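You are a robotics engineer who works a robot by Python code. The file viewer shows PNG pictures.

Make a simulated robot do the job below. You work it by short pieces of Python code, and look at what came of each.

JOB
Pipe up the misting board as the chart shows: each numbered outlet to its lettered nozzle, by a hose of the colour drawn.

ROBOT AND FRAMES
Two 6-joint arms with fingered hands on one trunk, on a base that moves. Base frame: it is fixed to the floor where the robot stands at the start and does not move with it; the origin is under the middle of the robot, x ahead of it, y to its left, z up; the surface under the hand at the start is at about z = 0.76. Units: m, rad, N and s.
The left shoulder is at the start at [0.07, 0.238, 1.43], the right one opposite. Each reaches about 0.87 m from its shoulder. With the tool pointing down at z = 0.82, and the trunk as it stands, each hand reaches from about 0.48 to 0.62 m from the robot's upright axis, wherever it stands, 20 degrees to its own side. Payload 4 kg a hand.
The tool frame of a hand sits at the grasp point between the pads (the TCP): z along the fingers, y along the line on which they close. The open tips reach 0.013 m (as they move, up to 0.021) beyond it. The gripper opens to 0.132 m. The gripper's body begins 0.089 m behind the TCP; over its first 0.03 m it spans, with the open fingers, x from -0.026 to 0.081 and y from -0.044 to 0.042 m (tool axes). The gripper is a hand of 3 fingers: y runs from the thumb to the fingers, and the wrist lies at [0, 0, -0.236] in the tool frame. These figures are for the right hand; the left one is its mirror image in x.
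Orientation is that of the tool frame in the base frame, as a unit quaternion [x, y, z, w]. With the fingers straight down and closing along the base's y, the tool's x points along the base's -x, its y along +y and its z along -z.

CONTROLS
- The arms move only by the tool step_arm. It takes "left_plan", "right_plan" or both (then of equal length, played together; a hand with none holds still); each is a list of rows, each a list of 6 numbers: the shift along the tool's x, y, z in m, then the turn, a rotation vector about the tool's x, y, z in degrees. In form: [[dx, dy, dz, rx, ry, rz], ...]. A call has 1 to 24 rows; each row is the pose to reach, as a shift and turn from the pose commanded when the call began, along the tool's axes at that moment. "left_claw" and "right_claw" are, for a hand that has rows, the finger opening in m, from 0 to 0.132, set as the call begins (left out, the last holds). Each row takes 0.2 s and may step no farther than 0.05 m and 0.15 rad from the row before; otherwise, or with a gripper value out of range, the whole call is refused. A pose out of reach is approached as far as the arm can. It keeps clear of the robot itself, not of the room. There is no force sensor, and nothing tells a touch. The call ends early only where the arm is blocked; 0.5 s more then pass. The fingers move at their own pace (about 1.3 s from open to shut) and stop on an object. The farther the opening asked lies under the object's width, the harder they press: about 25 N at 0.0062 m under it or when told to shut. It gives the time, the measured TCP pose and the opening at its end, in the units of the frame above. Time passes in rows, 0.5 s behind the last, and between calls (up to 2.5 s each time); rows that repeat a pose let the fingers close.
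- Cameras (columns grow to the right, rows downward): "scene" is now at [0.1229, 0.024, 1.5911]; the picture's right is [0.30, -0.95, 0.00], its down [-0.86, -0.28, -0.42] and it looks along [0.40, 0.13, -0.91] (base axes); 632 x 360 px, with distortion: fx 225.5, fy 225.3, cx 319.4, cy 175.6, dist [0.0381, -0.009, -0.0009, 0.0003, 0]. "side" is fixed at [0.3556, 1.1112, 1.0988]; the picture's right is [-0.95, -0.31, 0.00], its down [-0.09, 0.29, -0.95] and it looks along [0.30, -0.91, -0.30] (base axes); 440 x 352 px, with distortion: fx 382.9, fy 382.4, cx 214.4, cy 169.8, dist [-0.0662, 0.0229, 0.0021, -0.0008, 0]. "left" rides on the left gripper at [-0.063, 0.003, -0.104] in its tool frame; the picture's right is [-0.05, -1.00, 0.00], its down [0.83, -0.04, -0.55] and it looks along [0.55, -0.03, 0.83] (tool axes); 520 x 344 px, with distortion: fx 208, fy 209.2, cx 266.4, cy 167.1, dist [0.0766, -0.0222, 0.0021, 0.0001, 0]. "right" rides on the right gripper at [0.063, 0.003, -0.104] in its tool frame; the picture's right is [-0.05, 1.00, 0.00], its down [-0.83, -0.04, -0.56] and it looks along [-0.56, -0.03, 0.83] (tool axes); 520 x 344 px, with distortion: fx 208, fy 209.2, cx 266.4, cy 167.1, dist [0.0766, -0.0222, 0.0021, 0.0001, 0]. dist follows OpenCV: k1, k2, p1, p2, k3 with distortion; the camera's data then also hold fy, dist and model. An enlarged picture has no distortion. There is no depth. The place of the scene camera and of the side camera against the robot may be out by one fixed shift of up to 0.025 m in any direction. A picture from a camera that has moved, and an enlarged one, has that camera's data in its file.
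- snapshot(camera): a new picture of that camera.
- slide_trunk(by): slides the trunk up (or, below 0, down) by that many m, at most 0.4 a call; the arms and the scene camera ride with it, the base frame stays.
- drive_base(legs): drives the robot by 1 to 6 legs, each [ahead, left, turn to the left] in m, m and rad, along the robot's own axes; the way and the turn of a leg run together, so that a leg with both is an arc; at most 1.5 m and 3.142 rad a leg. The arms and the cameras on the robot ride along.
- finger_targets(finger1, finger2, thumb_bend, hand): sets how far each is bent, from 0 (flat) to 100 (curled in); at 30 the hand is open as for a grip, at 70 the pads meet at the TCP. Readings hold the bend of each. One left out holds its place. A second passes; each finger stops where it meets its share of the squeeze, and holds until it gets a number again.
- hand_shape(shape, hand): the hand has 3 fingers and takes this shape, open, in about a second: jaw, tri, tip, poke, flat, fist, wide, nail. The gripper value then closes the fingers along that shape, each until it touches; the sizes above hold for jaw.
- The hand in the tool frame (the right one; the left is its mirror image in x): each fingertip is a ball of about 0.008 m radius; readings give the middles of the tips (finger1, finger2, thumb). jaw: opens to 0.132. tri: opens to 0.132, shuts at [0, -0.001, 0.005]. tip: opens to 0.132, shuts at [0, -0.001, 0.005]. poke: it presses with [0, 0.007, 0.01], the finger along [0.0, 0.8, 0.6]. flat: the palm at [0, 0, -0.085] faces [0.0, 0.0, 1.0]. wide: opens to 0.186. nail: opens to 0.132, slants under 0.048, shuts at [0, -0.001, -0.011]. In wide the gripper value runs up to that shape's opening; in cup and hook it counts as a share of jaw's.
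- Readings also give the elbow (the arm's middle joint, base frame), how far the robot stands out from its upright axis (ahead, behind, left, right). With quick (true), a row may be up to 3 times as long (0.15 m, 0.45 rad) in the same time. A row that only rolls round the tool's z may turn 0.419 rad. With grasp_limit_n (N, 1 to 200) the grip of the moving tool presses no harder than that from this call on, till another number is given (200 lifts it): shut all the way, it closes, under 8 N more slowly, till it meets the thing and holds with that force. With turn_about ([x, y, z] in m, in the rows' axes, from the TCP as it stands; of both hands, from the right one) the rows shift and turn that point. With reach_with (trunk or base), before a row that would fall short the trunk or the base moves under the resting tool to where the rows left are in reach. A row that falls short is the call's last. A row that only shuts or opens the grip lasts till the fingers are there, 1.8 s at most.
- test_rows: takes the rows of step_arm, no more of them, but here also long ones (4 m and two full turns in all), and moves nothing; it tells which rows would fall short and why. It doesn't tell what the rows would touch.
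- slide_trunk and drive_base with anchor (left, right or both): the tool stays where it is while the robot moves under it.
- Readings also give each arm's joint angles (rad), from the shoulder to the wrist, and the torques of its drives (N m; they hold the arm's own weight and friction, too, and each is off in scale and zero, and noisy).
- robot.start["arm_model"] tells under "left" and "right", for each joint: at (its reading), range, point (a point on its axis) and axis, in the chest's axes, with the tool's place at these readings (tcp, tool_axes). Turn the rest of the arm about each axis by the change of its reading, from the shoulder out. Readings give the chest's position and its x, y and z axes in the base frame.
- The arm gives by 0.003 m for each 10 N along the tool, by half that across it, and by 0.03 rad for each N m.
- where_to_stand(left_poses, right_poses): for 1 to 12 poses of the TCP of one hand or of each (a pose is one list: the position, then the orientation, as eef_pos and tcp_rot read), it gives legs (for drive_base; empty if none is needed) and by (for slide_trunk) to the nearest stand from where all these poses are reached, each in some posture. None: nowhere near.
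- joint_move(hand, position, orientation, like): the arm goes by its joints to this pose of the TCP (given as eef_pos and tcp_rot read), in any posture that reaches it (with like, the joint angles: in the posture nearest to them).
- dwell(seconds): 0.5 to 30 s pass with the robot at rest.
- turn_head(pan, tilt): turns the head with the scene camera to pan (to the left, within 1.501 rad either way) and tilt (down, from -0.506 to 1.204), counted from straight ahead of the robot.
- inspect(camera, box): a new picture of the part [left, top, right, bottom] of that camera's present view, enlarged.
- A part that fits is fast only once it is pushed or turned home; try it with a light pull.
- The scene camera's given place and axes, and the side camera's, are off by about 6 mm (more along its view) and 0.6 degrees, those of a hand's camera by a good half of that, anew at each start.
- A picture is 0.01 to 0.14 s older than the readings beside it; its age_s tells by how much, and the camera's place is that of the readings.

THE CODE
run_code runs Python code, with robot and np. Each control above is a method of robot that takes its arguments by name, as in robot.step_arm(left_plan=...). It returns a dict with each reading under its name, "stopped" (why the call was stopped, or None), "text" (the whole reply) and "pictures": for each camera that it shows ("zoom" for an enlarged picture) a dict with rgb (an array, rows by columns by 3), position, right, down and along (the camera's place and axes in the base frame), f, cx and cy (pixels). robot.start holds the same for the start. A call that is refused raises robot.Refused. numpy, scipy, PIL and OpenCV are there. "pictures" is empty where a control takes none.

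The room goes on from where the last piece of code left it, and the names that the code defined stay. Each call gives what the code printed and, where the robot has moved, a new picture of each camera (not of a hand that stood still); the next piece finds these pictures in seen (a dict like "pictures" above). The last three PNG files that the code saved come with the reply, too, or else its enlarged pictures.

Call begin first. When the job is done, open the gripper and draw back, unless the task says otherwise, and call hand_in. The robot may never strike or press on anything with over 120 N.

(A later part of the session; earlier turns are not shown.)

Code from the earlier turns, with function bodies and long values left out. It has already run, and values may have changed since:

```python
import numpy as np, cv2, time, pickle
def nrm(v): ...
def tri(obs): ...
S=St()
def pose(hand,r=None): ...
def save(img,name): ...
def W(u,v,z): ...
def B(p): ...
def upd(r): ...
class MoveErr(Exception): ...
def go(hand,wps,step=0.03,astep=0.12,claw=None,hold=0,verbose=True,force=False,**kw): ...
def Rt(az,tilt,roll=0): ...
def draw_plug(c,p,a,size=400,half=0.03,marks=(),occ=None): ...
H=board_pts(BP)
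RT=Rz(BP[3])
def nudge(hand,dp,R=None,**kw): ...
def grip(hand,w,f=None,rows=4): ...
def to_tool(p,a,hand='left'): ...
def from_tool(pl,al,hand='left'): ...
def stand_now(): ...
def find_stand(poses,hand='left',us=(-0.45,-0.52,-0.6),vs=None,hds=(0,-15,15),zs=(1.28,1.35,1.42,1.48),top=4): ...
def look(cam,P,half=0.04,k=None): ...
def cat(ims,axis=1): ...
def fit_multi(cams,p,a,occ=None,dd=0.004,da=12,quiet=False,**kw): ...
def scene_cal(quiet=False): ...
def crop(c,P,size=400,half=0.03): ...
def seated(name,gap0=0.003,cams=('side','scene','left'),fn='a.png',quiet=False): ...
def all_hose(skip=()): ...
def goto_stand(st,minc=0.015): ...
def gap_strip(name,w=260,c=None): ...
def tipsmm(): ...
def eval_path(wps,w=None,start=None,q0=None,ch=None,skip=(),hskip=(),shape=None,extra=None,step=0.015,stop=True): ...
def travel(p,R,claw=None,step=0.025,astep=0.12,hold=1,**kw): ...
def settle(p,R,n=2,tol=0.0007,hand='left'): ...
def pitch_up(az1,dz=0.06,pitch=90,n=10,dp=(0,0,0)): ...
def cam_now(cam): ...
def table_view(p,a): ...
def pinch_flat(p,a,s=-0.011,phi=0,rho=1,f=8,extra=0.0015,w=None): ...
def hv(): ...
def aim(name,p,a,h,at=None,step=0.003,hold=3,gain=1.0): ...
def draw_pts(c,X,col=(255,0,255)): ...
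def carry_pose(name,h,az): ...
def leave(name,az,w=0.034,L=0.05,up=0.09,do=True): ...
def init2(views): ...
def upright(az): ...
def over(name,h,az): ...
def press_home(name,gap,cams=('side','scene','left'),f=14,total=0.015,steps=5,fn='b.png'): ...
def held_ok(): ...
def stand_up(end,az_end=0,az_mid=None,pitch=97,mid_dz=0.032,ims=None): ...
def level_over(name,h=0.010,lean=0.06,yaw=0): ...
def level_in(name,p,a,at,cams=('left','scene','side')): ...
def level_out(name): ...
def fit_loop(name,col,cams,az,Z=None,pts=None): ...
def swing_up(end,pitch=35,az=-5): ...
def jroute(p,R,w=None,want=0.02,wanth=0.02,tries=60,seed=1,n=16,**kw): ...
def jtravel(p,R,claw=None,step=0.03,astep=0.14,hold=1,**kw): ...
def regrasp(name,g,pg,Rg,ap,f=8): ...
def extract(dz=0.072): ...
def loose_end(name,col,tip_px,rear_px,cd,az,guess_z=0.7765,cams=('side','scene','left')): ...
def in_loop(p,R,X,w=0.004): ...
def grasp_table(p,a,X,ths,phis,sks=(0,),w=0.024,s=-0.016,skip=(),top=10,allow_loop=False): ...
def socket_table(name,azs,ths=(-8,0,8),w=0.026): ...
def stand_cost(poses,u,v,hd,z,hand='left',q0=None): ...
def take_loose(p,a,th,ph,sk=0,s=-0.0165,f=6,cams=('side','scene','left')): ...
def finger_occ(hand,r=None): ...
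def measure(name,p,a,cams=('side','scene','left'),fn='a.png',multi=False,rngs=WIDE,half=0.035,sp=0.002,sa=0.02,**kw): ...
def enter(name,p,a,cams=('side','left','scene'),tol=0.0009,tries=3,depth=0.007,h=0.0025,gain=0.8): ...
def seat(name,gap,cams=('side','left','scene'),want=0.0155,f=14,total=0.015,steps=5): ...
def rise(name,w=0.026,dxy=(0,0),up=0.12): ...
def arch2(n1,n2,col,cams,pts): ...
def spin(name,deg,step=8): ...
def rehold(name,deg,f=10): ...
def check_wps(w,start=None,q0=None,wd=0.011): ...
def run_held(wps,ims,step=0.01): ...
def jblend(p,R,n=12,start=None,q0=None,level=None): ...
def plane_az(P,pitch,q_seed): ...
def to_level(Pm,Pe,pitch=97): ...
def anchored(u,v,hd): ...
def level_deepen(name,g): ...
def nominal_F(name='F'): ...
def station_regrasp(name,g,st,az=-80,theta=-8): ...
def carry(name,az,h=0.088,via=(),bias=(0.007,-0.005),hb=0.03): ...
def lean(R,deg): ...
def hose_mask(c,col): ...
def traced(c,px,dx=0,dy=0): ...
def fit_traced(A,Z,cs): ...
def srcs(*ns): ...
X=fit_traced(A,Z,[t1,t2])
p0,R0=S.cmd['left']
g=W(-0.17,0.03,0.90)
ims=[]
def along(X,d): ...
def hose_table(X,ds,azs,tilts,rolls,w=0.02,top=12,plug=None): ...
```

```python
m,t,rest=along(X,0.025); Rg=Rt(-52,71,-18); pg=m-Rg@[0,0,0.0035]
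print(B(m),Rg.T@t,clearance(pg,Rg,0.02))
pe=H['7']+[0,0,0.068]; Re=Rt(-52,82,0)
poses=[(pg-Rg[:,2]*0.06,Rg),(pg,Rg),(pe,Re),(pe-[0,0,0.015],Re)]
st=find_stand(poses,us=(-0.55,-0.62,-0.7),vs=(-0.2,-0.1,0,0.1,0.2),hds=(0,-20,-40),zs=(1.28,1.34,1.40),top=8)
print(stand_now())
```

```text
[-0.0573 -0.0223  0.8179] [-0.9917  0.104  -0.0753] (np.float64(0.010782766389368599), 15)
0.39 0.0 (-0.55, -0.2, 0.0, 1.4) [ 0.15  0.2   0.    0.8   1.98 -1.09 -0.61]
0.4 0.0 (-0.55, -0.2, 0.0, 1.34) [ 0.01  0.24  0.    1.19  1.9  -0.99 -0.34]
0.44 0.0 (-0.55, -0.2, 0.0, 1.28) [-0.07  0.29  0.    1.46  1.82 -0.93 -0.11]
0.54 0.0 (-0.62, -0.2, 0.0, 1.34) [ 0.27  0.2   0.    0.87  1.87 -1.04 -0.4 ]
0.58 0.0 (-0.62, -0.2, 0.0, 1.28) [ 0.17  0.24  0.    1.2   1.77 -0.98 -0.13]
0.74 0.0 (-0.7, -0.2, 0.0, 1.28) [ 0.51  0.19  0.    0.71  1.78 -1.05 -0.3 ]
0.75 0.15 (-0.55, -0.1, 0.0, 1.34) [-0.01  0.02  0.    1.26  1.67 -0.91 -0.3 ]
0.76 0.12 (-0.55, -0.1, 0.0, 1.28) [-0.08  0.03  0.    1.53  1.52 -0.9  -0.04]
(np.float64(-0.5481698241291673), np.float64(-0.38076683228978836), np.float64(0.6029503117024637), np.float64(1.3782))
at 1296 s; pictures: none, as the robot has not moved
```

```python
nudge('left',[0,0,0.02],verbose=False)
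goto_stand((-0.55,-0.22,0,1.345))
print(stand_now())
pre=pg-Rg[:,2]*0.075+[0,0,0.005]
jtravel(pre,Rg,claw=0.02)
scene_cal()
```

```text
base B [-0.5485 -0.2182] hd 0.6
chest z 1.3452
(np.float64(-0.5484128561799082), np.float64(-0.21855665709901212), np.float64(0.6029503117024637), np.float64(1.3452))
jroute try 11 clear 16.8 hoses 43.9 qc 0.00 [-0.24  0.5   0.    1.41  1.95 -0.93  0.08]
left B [-0.1046  0.0376  0.8483] err mm [-1.6  1.4 -0.2] deg [ 0.19 -0.14  0.16] w 0.019 q [-0.26  0.5   0.    1.43  1.96 -0.92  0.08]
holes ['1', '2', '3', '4', '6', '7', 'A', 'B', 'C', 'H'] rms 0.2 d [ 6.3 -7.3  6.9] [ 0.13 -0.17  0.15]
at 1303 s; pictures: scene, right, left, side, 2059_zoom.png
```

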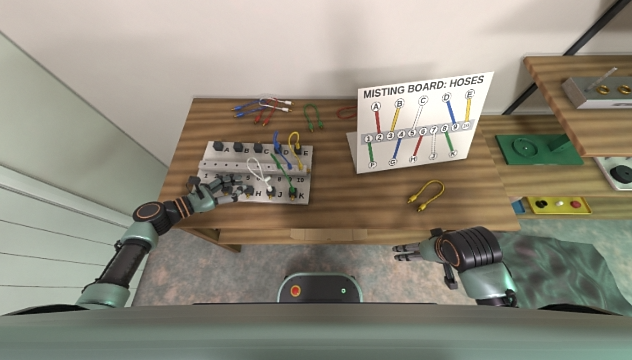

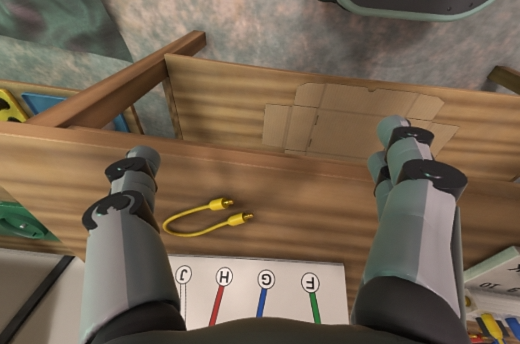

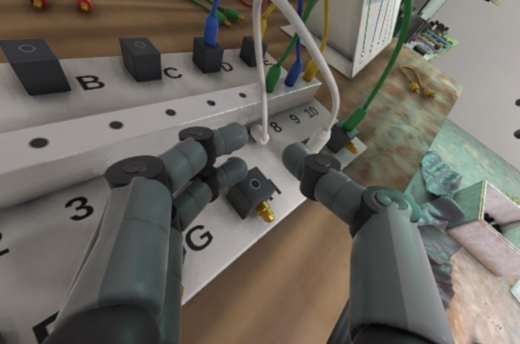

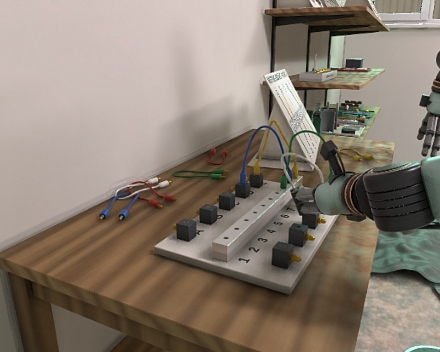

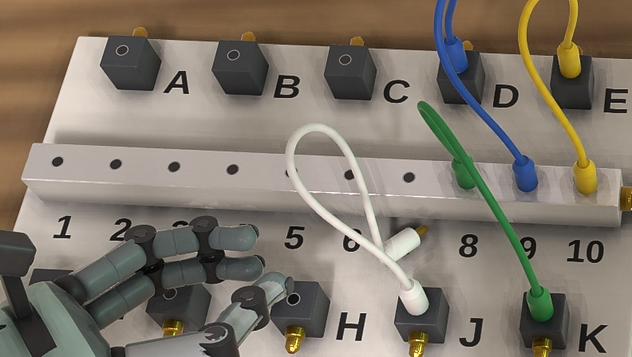

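```python
go('left',(pg-Rg[:,2]*0.028,Rg),step=0.01,hold=2); print(settle(pg-Rg[:,2]*0.028,Rg,n=1))
def ov(P,half=0.05,cams=('left','scene','side'),X=None,size=420):
    ims=[]
    for k in cams:
        c=look(k,P,half); c2=dict(c)
        if X is not None: c2['rgb']=draw_pts(c,X)
        ims.append(crop(c2,P,size,half))
    return cat(ims)
save(ov(m,0.045,X=X),'a.png')
```

```text
left B [-0.0777  0.0013  0.8292] err mm [-2.1  0.2  1. ] deg [ 0.25 -0.07  0.33] w 0.019 q [-0.15  0.38  0.    1.34  1.82 -0.94  0.09]
[-0.3987 -0.1911  0.137 ]
at 1305 s; pictures: scene, left, side, a.png
```

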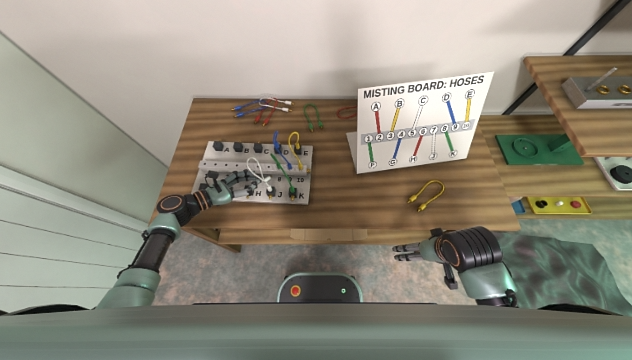

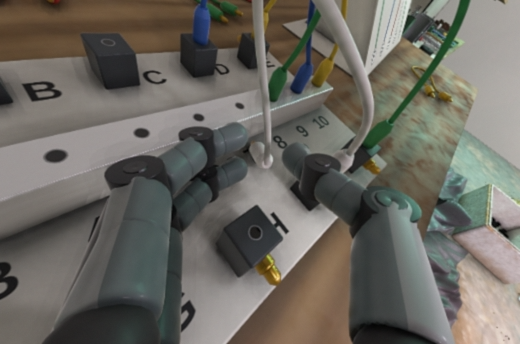

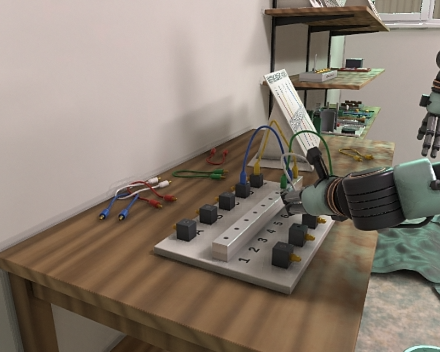

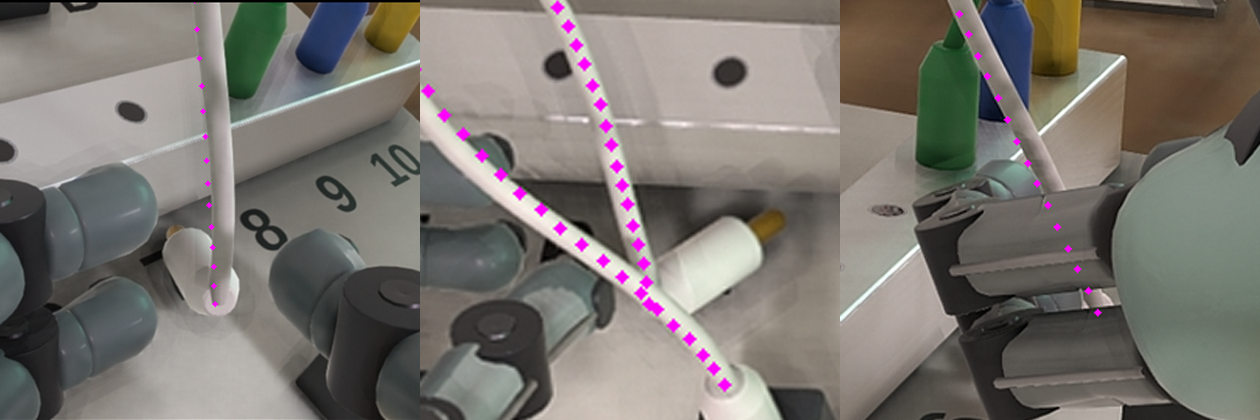

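```python
pg2=pg+RT@np.array([-0.0028,0.0,0])
e=S.cmd['left'][0]-pose('left')[0]
go('left',(pg2+e,Rg),step=0.006,hold=3); print(settle(pg2,Rg,n=1))
im1=ov(m,0.04,cams=('left','scene'))
grip('left',0.005,f=4,rows=6)
im2=ov(m,0.04,cams=('left','scene'))
save(cat([im1,im2],0),'a.png')
```

```text
left B [-0.06   -0.0191  0.817 ] err mm [ 0.1  0.6 -1.1] deg [0.28 0.02 0.29] w 0.019 q [-0.09  0.3   0.    1.27  1.75 -0.94  0.08]
[-0.6335 -0.661   0.5529]
grip 0.0059 [69.0, 68.0, 68.0] [[-12.2, 9.8, 4.7], [11.9, 10.7, 5.3], [0.6, -11.8, 3.7]]
at 1309 s; pictures: scene, left, side, a.png
```

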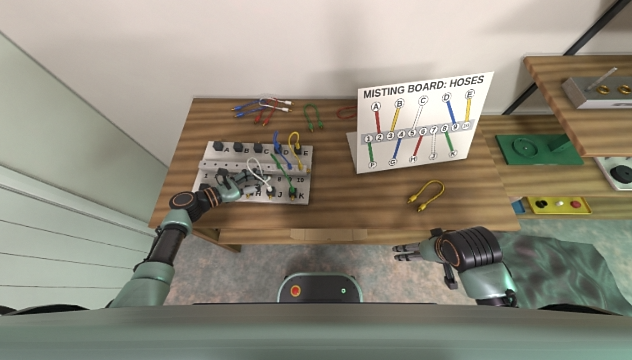

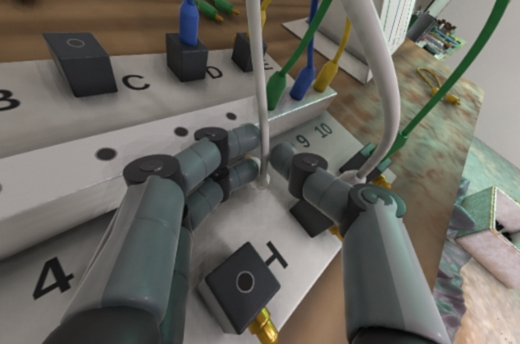

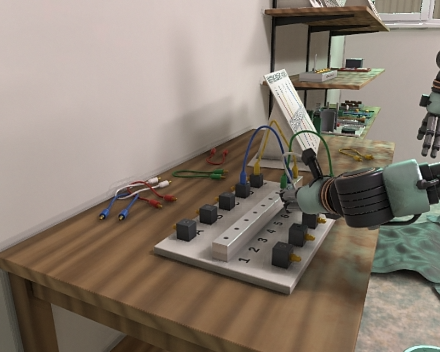

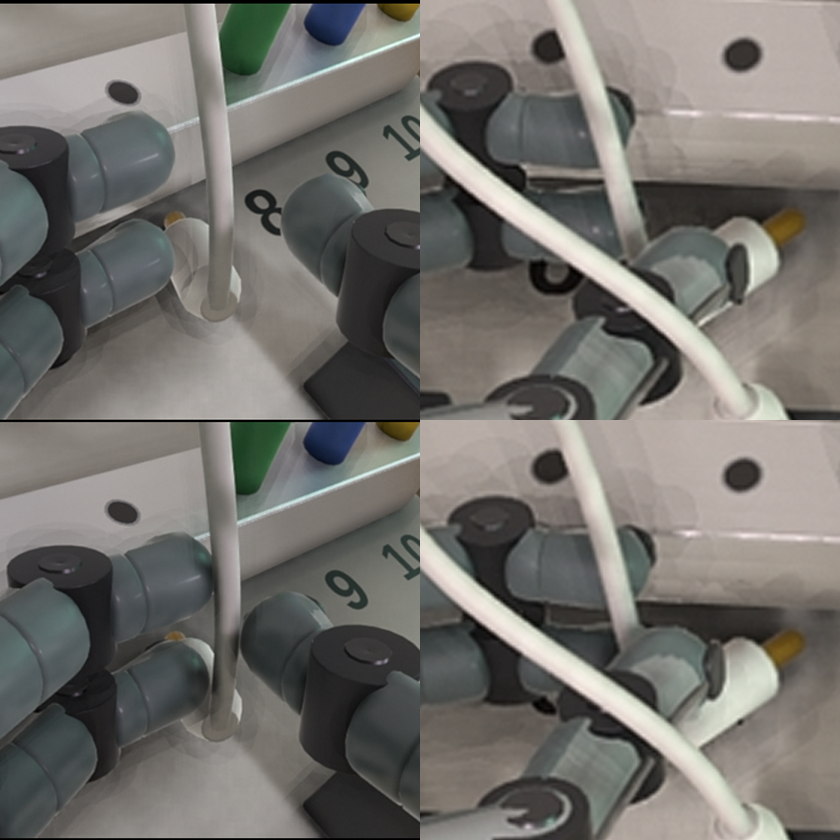

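```python
grip('left',0.001,f=4,rows=6)
im1=ov(m,0.04,cams=('left','scene'))
nudge('left',RT@np.array([0.004,0,0.02]),step=0.004,hold=3); print(tipsmm())
im2=ov(m+[0,0,0.01],0.04,cams=('left','scene'))
save(cat([im1,im2],0),'a.png')
```

```text
grip 0.0 [70.0, 70.0, 70.0] [[-12.6, 6.3, 7.1], [11.2, 6.5, 7.6], [-0.3, -10.4, 6.2]]
left B [-0.0583 -0.0213  0.8397] err mm [-0.5 -1.2 -0. ] deg [-0.23 -0.07  0.15] w 0.0 q [-0.11  0.32  0.    1.36  1.73 -0.93  0.16]
[[-12.6, 6.3, 7.1], [11.2, 6.5, 7.6], [0.3, -10.6, 4.9]]
at 1312 s; pictures: scene, left, side, a.png
```

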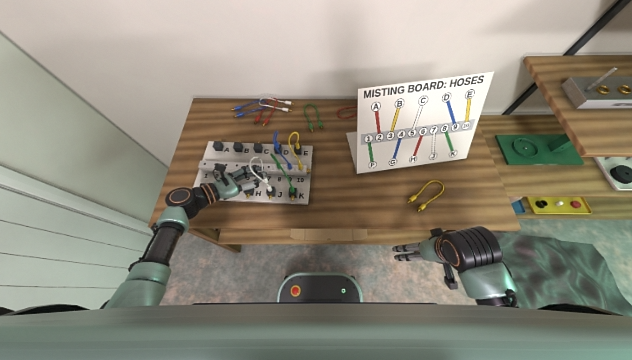

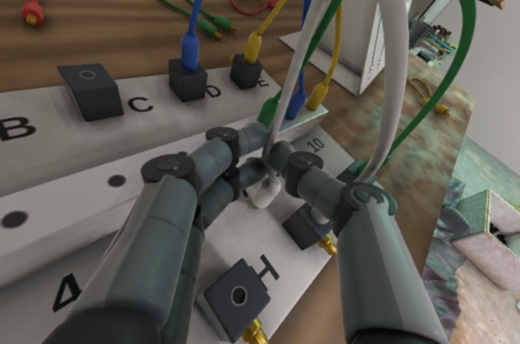

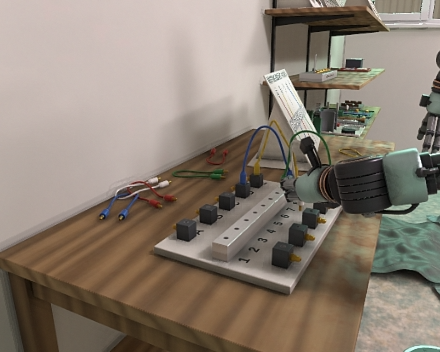

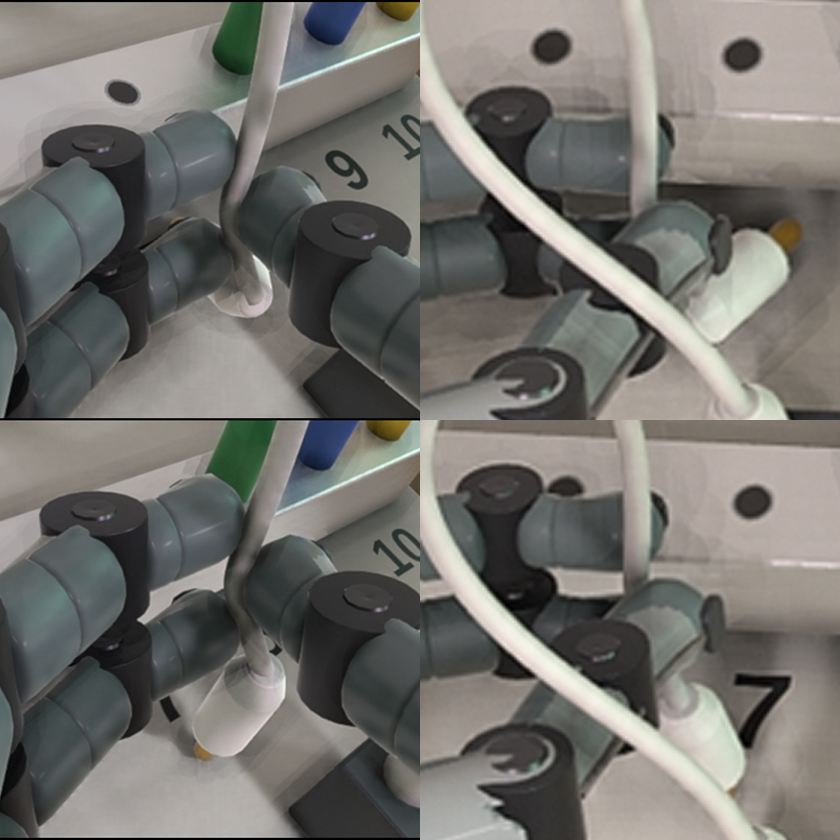

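```python
p0,R0=S.cmd['left']
go('left',(p0+RT@np.array([0.004,0,0.035]),Rt(-52,78,-18)),step=0.005,astep=0.03,hold=4); print(tipsmm())
pt=pose('left')[0]
cs=[look(k,pt-[0,0,0.04],0.045) for k in('side','scene','left')]
save(cat([c['rgb'] for c in cs]),'a.png')
```

```text
left B [-0.0549 -0.0205  0.874 ] err mm [-1.2 -0.3 -0.7] deg [ 0.14 -0.    0.19] w 0.0 q [-0.13  0.35  0.    1.4   1.88 -0.94  0.1 ]
[[-12.6, 6.3, 7.1], [12.7, 5.2, 6.3], [0.3, -10.6, 4.9]]
at 1315 s; pictures: scene, left, side, a.png
```

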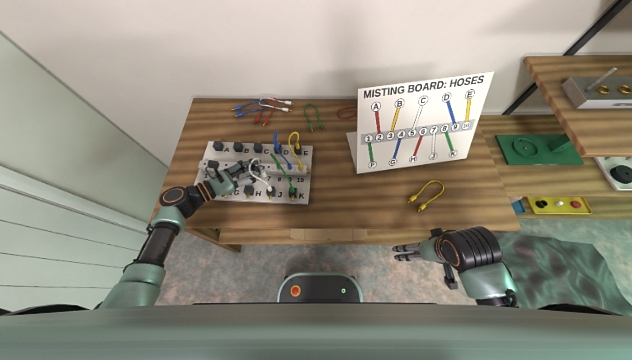

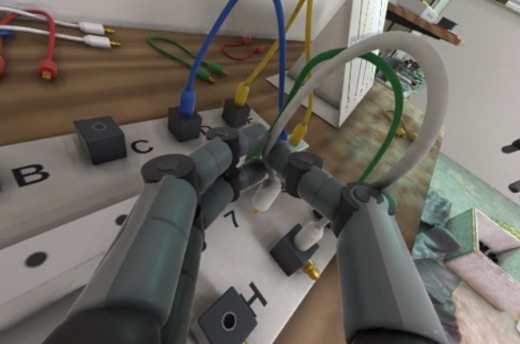

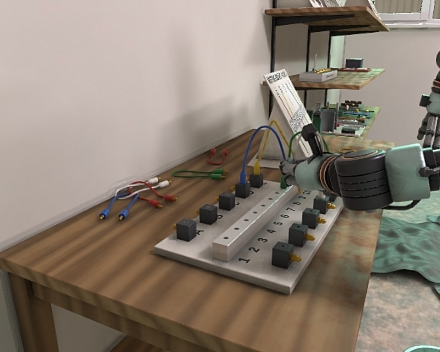

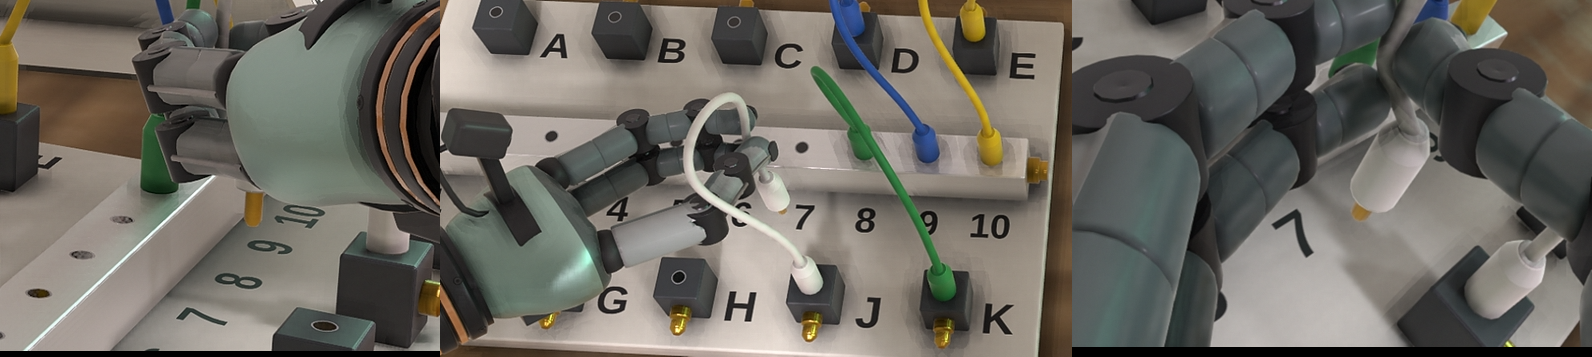

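```python
tp,er=tri([(cs[0],(254,226)),(cs[1],(784-440,213)),(cs[2],(1360-1072,214))]); print(B(tp),er)
a=np.array([0,0,-1.]); p=tp-a*0.014; oc=finger_occ('left')
cs=[look(k,p-a*0.004,0.03) for k in('side','scene','left')]
p,a=fit_multi(cs,p,a,occ=oc,dd=0.0015,da=5,shift=0.0008)
save(cat([draw_plug(c_,p,a,400,occ=oc) for c_ in S.fc]),'a.png')
print('tip',B(p+a*0.014),'rear in tool',to_tool(p-a*0.028,a))
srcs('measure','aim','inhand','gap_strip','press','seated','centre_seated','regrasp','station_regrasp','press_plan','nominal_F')
```

```text
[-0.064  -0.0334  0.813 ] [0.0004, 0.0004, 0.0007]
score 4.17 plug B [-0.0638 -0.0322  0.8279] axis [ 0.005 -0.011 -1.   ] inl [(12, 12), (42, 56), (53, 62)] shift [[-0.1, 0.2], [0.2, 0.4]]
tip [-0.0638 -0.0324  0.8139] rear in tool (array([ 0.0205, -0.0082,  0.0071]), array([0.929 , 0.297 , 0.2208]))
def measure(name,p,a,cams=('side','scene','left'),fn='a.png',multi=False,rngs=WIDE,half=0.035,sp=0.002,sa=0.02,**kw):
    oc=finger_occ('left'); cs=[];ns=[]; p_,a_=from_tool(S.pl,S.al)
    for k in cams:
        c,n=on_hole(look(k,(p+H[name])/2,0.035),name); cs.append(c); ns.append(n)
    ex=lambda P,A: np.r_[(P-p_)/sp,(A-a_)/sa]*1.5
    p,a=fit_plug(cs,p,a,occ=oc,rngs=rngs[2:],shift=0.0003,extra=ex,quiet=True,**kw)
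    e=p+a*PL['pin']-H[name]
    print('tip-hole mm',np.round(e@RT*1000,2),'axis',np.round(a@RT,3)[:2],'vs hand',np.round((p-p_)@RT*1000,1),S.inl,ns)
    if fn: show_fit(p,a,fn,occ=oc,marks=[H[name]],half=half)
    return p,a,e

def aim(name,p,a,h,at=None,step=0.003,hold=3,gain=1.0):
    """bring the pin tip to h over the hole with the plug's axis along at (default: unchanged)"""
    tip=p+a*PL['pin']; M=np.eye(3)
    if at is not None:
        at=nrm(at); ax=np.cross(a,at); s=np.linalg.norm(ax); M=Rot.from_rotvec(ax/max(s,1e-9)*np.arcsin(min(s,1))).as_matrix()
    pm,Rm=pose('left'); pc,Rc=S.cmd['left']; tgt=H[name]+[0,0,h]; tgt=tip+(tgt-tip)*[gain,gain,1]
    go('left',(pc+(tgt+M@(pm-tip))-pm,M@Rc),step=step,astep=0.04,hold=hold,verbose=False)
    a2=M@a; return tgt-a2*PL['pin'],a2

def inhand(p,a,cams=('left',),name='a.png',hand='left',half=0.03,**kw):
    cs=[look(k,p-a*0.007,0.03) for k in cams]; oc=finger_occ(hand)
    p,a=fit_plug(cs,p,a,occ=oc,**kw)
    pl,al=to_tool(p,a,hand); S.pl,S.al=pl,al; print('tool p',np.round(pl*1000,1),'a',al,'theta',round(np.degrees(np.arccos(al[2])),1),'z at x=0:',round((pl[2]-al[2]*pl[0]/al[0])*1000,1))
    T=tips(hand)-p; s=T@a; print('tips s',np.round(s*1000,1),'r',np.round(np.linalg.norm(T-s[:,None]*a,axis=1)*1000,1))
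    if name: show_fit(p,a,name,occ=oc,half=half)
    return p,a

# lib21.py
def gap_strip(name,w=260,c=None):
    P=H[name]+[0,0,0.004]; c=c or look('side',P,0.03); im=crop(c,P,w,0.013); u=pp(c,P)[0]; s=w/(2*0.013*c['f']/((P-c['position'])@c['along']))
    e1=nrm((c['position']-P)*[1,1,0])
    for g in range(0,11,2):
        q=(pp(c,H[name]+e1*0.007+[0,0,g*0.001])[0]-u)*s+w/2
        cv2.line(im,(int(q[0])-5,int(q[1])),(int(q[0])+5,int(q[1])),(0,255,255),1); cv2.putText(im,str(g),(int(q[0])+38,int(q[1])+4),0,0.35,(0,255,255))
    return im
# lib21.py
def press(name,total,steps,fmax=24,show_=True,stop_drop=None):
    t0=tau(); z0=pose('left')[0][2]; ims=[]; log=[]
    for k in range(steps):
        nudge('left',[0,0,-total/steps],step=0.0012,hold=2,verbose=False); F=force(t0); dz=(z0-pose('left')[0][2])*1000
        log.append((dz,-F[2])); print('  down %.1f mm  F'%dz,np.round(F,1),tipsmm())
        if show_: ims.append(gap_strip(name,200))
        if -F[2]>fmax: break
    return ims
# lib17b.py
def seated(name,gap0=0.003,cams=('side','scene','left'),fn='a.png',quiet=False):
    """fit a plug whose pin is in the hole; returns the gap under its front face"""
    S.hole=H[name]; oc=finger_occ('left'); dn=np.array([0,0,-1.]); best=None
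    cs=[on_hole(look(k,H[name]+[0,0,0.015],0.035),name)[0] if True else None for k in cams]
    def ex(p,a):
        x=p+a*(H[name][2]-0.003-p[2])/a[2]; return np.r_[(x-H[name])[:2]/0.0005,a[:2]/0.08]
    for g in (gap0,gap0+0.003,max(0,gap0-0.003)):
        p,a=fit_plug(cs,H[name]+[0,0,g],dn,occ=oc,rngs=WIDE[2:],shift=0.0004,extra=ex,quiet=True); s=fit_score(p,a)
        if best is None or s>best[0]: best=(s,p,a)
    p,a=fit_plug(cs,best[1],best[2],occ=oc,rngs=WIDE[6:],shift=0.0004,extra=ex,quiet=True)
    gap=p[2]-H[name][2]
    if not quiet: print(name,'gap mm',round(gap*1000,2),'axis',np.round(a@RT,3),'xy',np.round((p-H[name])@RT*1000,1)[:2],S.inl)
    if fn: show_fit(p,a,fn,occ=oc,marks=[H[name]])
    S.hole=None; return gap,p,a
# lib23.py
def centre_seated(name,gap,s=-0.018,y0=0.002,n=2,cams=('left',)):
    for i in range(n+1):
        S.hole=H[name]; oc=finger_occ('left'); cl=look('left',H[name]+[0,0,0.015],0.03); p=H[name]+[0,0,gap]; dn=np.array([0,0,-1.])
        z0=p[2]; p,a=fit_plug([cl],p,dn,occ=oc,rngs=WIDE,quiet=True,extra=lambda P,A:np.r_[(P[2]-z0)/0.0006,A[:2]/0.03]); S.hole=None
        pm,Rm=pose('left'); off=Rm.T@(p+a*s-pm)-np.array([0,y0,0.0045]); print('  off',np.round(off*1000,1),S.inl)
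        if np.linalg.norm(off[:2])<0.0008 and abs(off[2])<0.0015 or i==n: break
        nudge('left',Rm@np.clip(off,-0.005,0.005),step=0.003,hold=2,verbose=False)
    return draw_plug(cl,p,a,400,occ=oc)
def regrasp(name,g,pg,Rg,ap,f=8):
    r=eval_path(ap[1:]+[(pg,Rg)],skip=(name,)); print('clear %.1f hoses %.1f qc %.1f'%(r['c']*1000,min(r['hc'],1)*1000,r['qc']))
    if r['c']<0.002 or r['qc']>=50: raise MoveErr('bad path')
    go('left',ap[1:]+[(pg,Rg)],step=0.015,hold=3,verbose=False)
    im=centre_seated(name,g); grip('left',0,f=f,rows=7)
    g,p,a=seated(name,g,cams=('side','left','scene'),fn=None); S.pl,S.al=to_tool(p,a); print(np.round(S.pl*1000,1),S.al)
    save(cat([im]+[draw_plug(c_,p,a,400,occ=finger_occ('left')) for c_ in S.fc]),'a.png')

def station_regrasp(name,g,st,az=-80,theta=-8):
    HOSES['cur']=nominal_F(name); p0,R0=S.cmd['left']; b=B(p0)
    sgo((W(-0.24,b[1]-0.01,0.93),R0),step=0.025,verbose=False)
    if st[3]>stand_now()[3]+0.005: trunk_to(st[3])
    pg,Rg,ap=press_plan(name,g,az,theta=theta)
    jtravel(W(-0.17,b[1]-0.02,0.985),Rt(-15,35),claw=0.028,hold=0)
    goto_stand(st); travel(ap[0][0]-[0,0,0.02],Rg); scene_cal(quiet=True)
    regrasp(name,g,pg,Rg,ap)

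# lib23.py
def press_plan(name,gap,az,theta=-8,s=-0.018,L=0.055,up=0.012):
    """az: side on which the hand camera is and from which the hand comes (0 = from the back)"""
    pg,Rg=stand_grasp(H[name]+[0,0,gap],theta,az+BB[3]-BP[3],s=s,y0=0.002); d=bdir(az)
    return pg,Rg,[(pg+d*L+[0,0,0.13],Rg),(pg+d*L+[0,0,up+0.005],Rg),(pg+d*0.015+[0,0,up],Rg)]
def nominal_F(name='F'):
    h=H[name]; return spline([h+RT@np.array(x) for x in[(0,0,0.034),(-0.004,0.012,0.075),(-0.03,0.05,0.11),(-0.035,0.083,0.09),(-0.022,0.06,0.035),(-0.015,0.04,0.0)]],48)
at 1315 s; pictures: a.png
```

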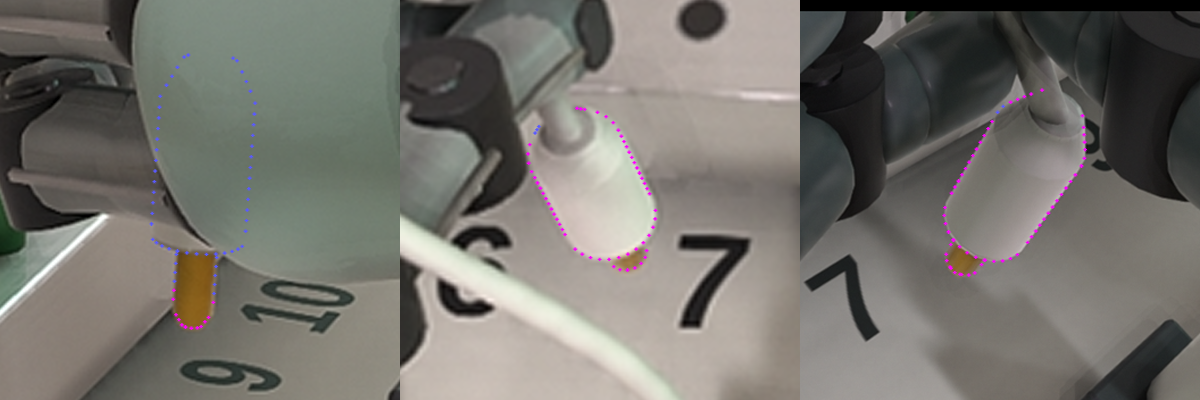

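```python
S.pl,S.al=to_tool(p,a); p0,R0=S.cmd['left']; d=H['7']+[0,0,0.006]-(p+a*0.014)
w=[(p0+[d[0]*0.5,d[1]*0.5,0.002],R0),(p0+d,R0)]
r=eval_path(w,hskip=('cur',)); print(r)
go('left',w,step=0.005,hold=5); print(tipsmm())
p,a=from_tool(S.pl,S.al)
p,a,e=measure('7',p,a)
```

```text
{'c': np.float64(0.0401202448251235), 'hc': np.float64(0.02768291169851332), 'qc': 0, 'q': array([ 0.0486,  0.2988,  0.    ,  1.209 ,  1.8234, -0.9933,  0.0951]), 'n': 4}
left B [-0.0072 -0.0257  0.8718] err mm [-0.5 -1.3 -1.1] deg [ 0.14 -0.    0.19] w 0.0 q [ 0.03  0.3   0.    1.23  1.82 -0.98  0.1 ]
[[-12.6, 6.3, 7.1], [12.7, 5.2, 6.3], [0.3, -10.6, 4.9]]
tip-hole mm [0.79 0.12 5.85] axis [0.008 0.004] vs hand [0.  0.9 0.3] [(14, 14), (53, 60), (53, 60)] [5, 5, 2]
at 1318 s; pictures: scene, left, side, a.png
```

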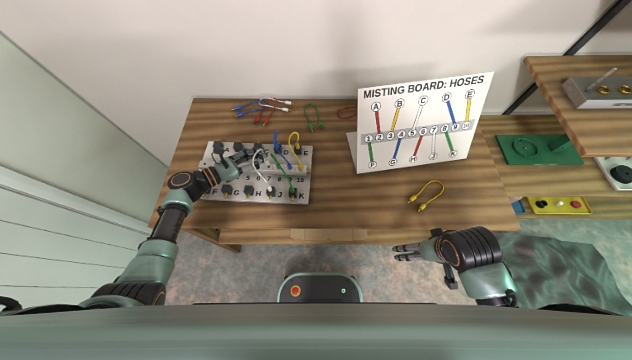

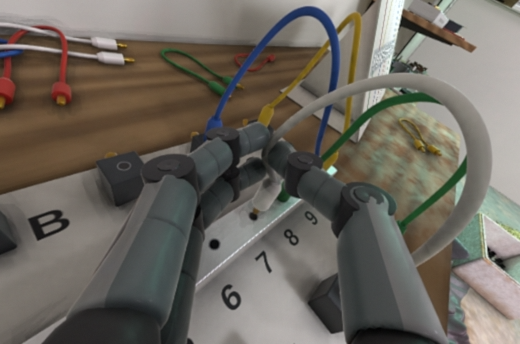

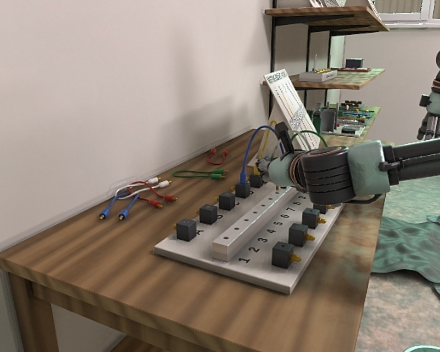

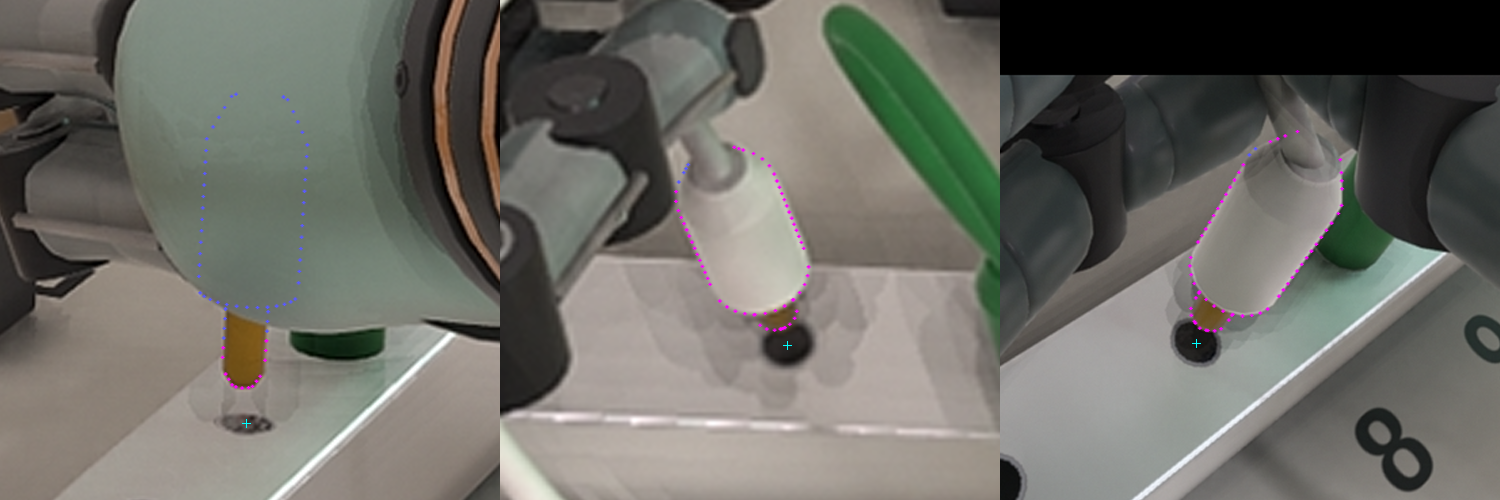

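```python
p,a=aim('7',p,a,0.0018,gain=0.8)
p,a,e=measure('7',p,a,fn=None); ims=[draw_plug(c_,p,a,330,occ=finger_occ('left'),marks=[H['7']]) for c_ in S.fc]
if np.linalg.norm(e[:2])<0.0013:
    nudge('left',np.r_[-e[:2]*0.6,-e[2]-0.005],step=0.002,hold=3,verbose=False)
    s1=gap_strip('7',330)
    nudge('left',[0,0,-0.004],step=0.002,hold=3,verbose=False)
    s2=gap_strip('7',330)
    save(cat([cat(ims),cat([s1,s2,crop(look('left',H['7']+[0,0,0.015],0.035),H['7']+[0,0,0.015],330),crop(look('scene',H['7']+[0,0,0.015],0.035),H['7']+[0,0,0.015],330)])],0),'a.png')
```

```text
tip-hole mm [-0.18 -0.57  2.54] axis [0.008 0.008] vs hand [-0.8 -0.5 -1. ] [(14, 14), (47, 64), (51, 62)] [5, 5, 2]
at 1322 s; pictures: scene, left, side, a.png
```

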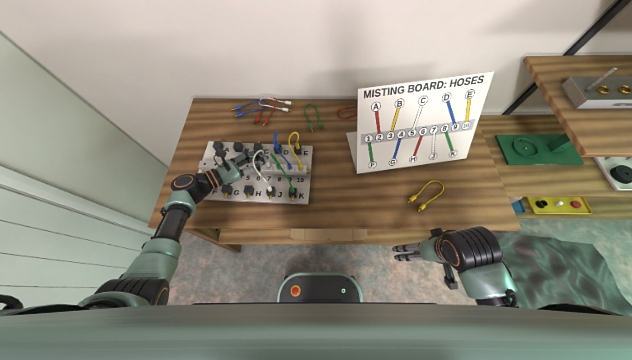

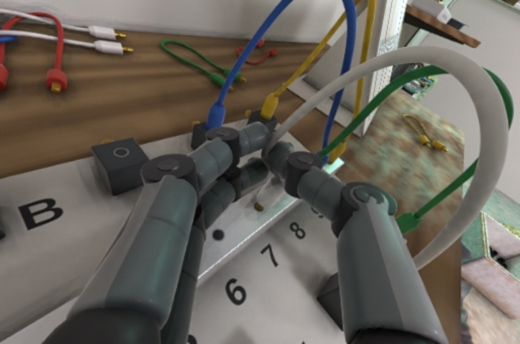

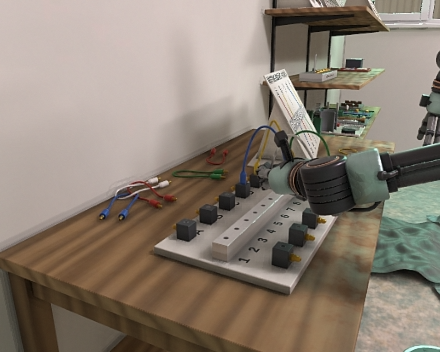

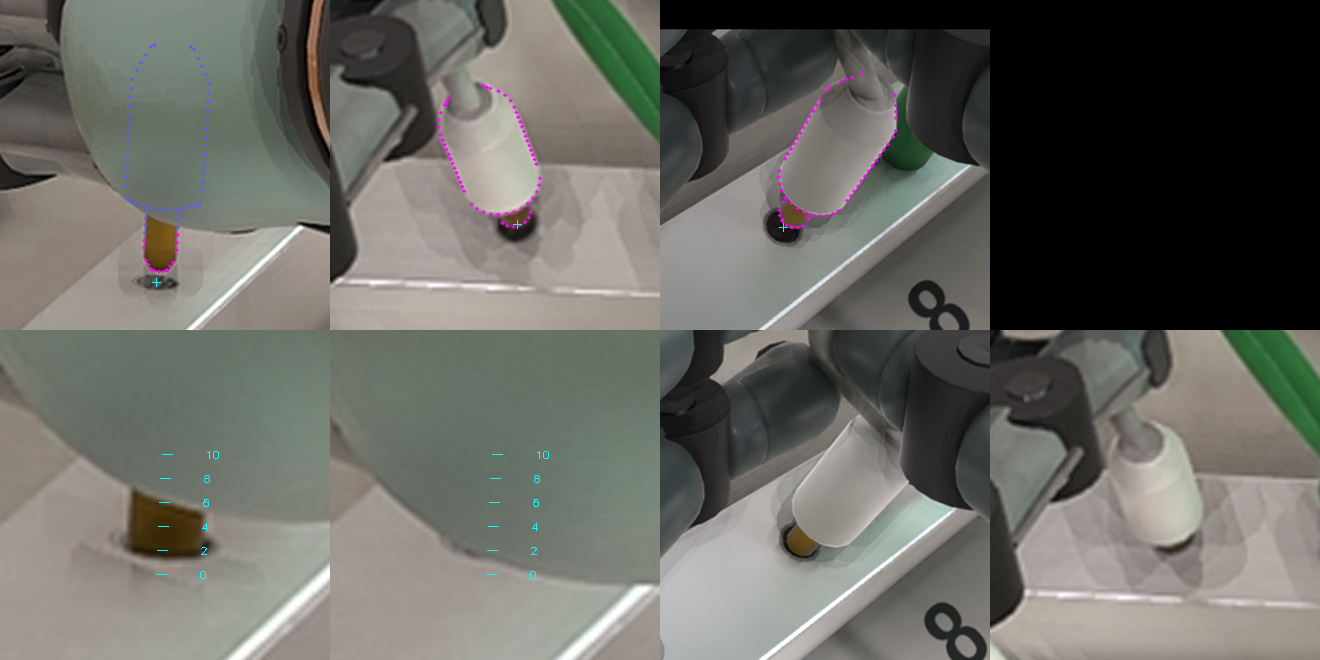

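```python
g,p,a=seated('7',0.007,cams=('scene','left'))
print(to_tool(p-a*0.028,a), B(pose('left')[0]))
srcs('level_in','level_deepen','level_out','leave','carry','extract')
```

```text
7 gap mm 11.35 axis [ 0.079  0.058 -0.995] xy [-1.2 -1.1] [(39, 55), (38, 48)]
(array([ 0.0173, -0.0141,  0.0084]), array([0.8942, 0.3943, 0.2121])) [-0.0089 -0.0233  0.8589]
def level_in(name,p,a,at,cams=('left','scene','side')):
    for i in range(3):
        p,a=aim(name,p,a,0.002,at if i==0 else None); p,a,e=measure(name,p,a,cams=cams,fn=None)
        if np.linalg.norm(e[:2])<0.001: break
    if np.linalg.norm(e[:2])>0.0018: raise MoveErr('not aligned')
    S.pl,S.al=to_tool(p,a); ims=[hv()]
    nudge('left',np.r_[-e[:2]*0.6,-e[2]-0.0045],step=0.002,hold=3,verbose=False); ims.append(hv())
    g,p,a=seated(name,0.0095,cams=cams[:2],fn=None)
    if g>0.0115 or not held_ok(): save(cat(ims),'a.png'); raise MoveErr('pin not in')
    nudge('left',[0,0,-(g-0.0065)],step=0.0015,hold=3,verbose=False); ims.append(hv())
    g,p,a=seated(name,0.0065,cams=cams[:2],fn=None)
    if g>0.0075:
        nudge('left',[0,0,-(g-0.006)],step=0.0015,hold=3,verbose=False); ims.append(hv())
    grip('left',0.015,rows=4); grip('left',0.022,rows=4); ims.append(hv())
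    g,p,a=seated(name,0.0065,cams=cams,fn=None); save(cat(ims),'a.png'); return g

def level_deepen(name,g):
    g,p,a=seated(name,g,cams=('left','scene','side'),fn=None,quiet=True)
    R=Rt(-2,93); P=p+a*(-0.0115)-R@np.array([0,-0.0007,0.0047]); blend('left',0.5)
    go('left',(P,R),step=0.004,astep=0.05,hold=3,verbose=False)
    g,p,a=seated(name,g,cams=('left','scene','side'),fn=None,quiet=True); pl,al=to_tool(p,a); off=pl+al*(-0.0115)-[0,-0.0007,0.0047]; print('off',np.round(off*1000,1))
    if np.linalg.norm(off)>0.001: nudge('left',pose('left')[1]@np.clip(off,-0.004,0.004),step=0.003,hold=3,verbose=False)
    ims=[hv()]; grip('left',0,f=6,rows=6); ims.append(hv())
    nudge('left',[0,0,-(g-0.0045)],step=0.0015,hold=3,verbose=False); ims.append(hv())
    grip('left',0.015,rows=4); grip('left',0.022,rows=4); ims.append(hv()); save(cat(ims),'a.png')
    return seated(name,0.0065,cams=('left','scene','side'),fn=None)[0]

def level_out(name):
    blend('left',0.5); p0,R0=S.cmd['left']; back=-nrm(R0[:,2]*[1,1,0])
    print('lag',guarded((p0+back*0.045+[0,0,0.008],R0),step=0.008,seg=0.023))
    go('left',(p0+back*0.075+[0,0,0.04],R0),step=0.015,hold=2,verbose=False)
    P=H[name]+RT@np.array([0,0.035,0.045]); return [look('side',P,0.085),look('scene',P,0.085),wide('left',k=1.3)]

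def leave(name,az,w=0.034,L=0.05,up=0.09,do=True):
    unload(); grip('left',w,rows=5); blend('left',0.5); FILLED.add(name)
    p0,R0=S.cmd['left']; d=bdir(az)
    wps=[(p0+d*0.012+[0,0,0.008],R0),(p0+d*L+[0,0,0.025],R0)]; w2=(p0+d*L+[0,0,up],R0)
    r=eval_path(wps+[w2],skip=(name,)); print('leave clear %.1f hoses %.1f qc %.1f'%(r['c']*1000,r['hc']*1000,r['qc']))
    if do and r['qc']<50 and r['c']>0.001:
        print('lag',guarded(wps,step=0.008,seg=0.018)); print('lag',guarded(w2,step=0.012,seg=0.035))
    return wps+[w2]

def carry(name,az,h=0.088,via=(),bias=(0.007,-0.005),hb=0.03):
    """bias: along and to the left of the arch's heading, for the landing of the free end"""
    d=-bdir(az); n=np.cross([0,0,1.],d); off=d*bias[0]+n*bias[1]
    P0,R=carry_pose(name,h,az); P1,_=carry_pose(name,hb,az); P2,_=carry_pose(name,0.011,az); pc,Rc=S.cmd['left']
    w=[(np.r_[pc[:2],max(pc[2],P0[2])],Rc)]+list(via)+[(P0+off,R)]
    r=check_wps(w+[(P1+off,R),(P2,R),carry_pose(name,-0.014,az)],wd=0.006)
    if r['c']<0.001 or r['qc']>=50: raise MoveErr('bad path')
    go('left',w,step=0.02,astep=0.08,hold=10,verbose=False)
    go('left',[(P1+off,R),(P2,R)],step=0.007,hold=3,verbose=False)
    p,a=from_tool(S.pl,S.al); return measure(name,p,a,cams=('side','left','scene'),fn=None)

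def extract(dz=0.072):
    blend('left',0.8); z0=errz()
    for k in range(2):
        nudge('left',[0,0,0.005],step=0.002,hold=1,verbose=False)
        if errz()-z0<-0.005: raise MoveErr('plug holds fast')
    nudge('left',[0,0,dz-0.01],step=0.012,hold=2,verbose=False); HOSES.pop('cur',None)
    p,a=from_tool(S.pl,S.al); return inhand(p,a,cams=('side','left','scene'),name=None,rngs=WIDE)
at 1322 s; pictures: a.png
```

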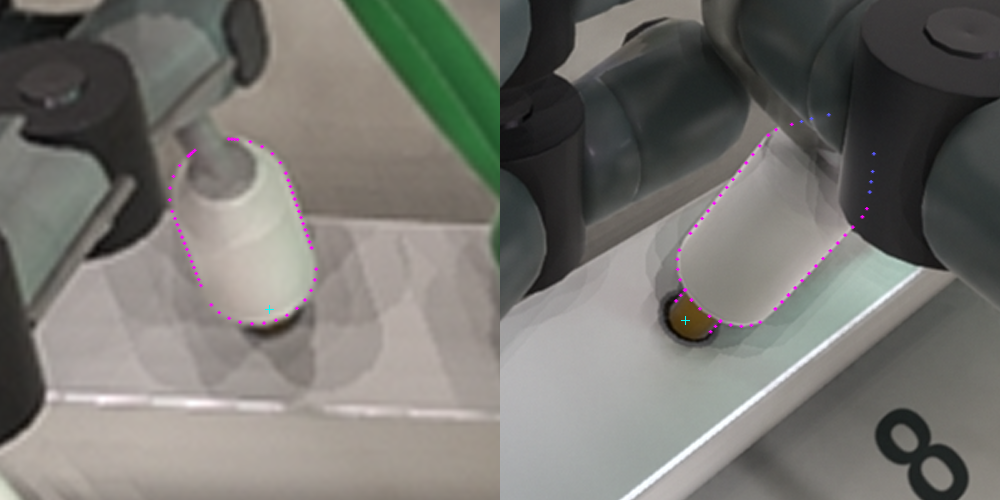

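```python
nudge('left',[0,0,0.016],step=0.003,hold=3,verbose=False)
p,a=from_tool(S.pl,S.al); rear=p-a*0.028; p0,R0=S.cmd['left']
R1=Rt(-52,82,10); M=R1@R0.T
w=[(rear+M@(p0-rear),R1)]; print(eval_path(w,hskip=('cur',)))
go('left',w,step=0.004,astep=0.05,hold=5); print(tipsmm())
a=np.array([0,0,-1.]); p=rear+a*0.028; oc=finger_occ('left')
cs=[look(k,p-a*0.004,0.03) for k in('side','scene','left')]
p,a=fit_multi(cs,p,a,occ=oc,dd=0.002,da=4,shift=0.0008); S.pl,S.al=to_tool(p,a)
p,a,e=measure('7',p,a); print(to_tool(p-a*0.028,a))
```

```text
{'c': np.float64(0.04362365627027863), 'hc': np.float64(0.022009653335030542), 'qc': 0, 'q': array([ 0.025 ,  0.2902,  0.    ,  1.202 ,  1.9178, -1.0109, -0.4739]), 'n': 5}
left B [-0.0174 -0.0297  0.8778] err mm [-1.5  0.4 -0.4] deg [ 0.05  0.06 -0.21] w 0.0 q [ 0.01  0.29  0.    1.22  1.92 -1.   -0.47]
[[-12.6, 6.3, 7.1], [12.4, 4.1, 5.5], [0.3, -10.6, 4.9]]
score 5.04 plug B [-0.0196 -0.0379  0.8288] axis [-0.002  0.012 -1.   ] inl [(35, 37), (36, 47), (34, 54)] shift [[-0.3, 0.3], [-0.3, -0.7]]
tip-hole mm [-2.68 -1.41  8.54] axis [-0.002  0.01 ] vs hand [ 0.2 -0.3 -0.2] [(36, 37), (33, 48), (32, 54)] [5, 7, 1]
(array([ 0.0186, -0.0103,  0.0086]), array([ 0.977 , -0.1676,  0.1317]))
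at 1327 s; pictures: scene, left, side, a.png
```

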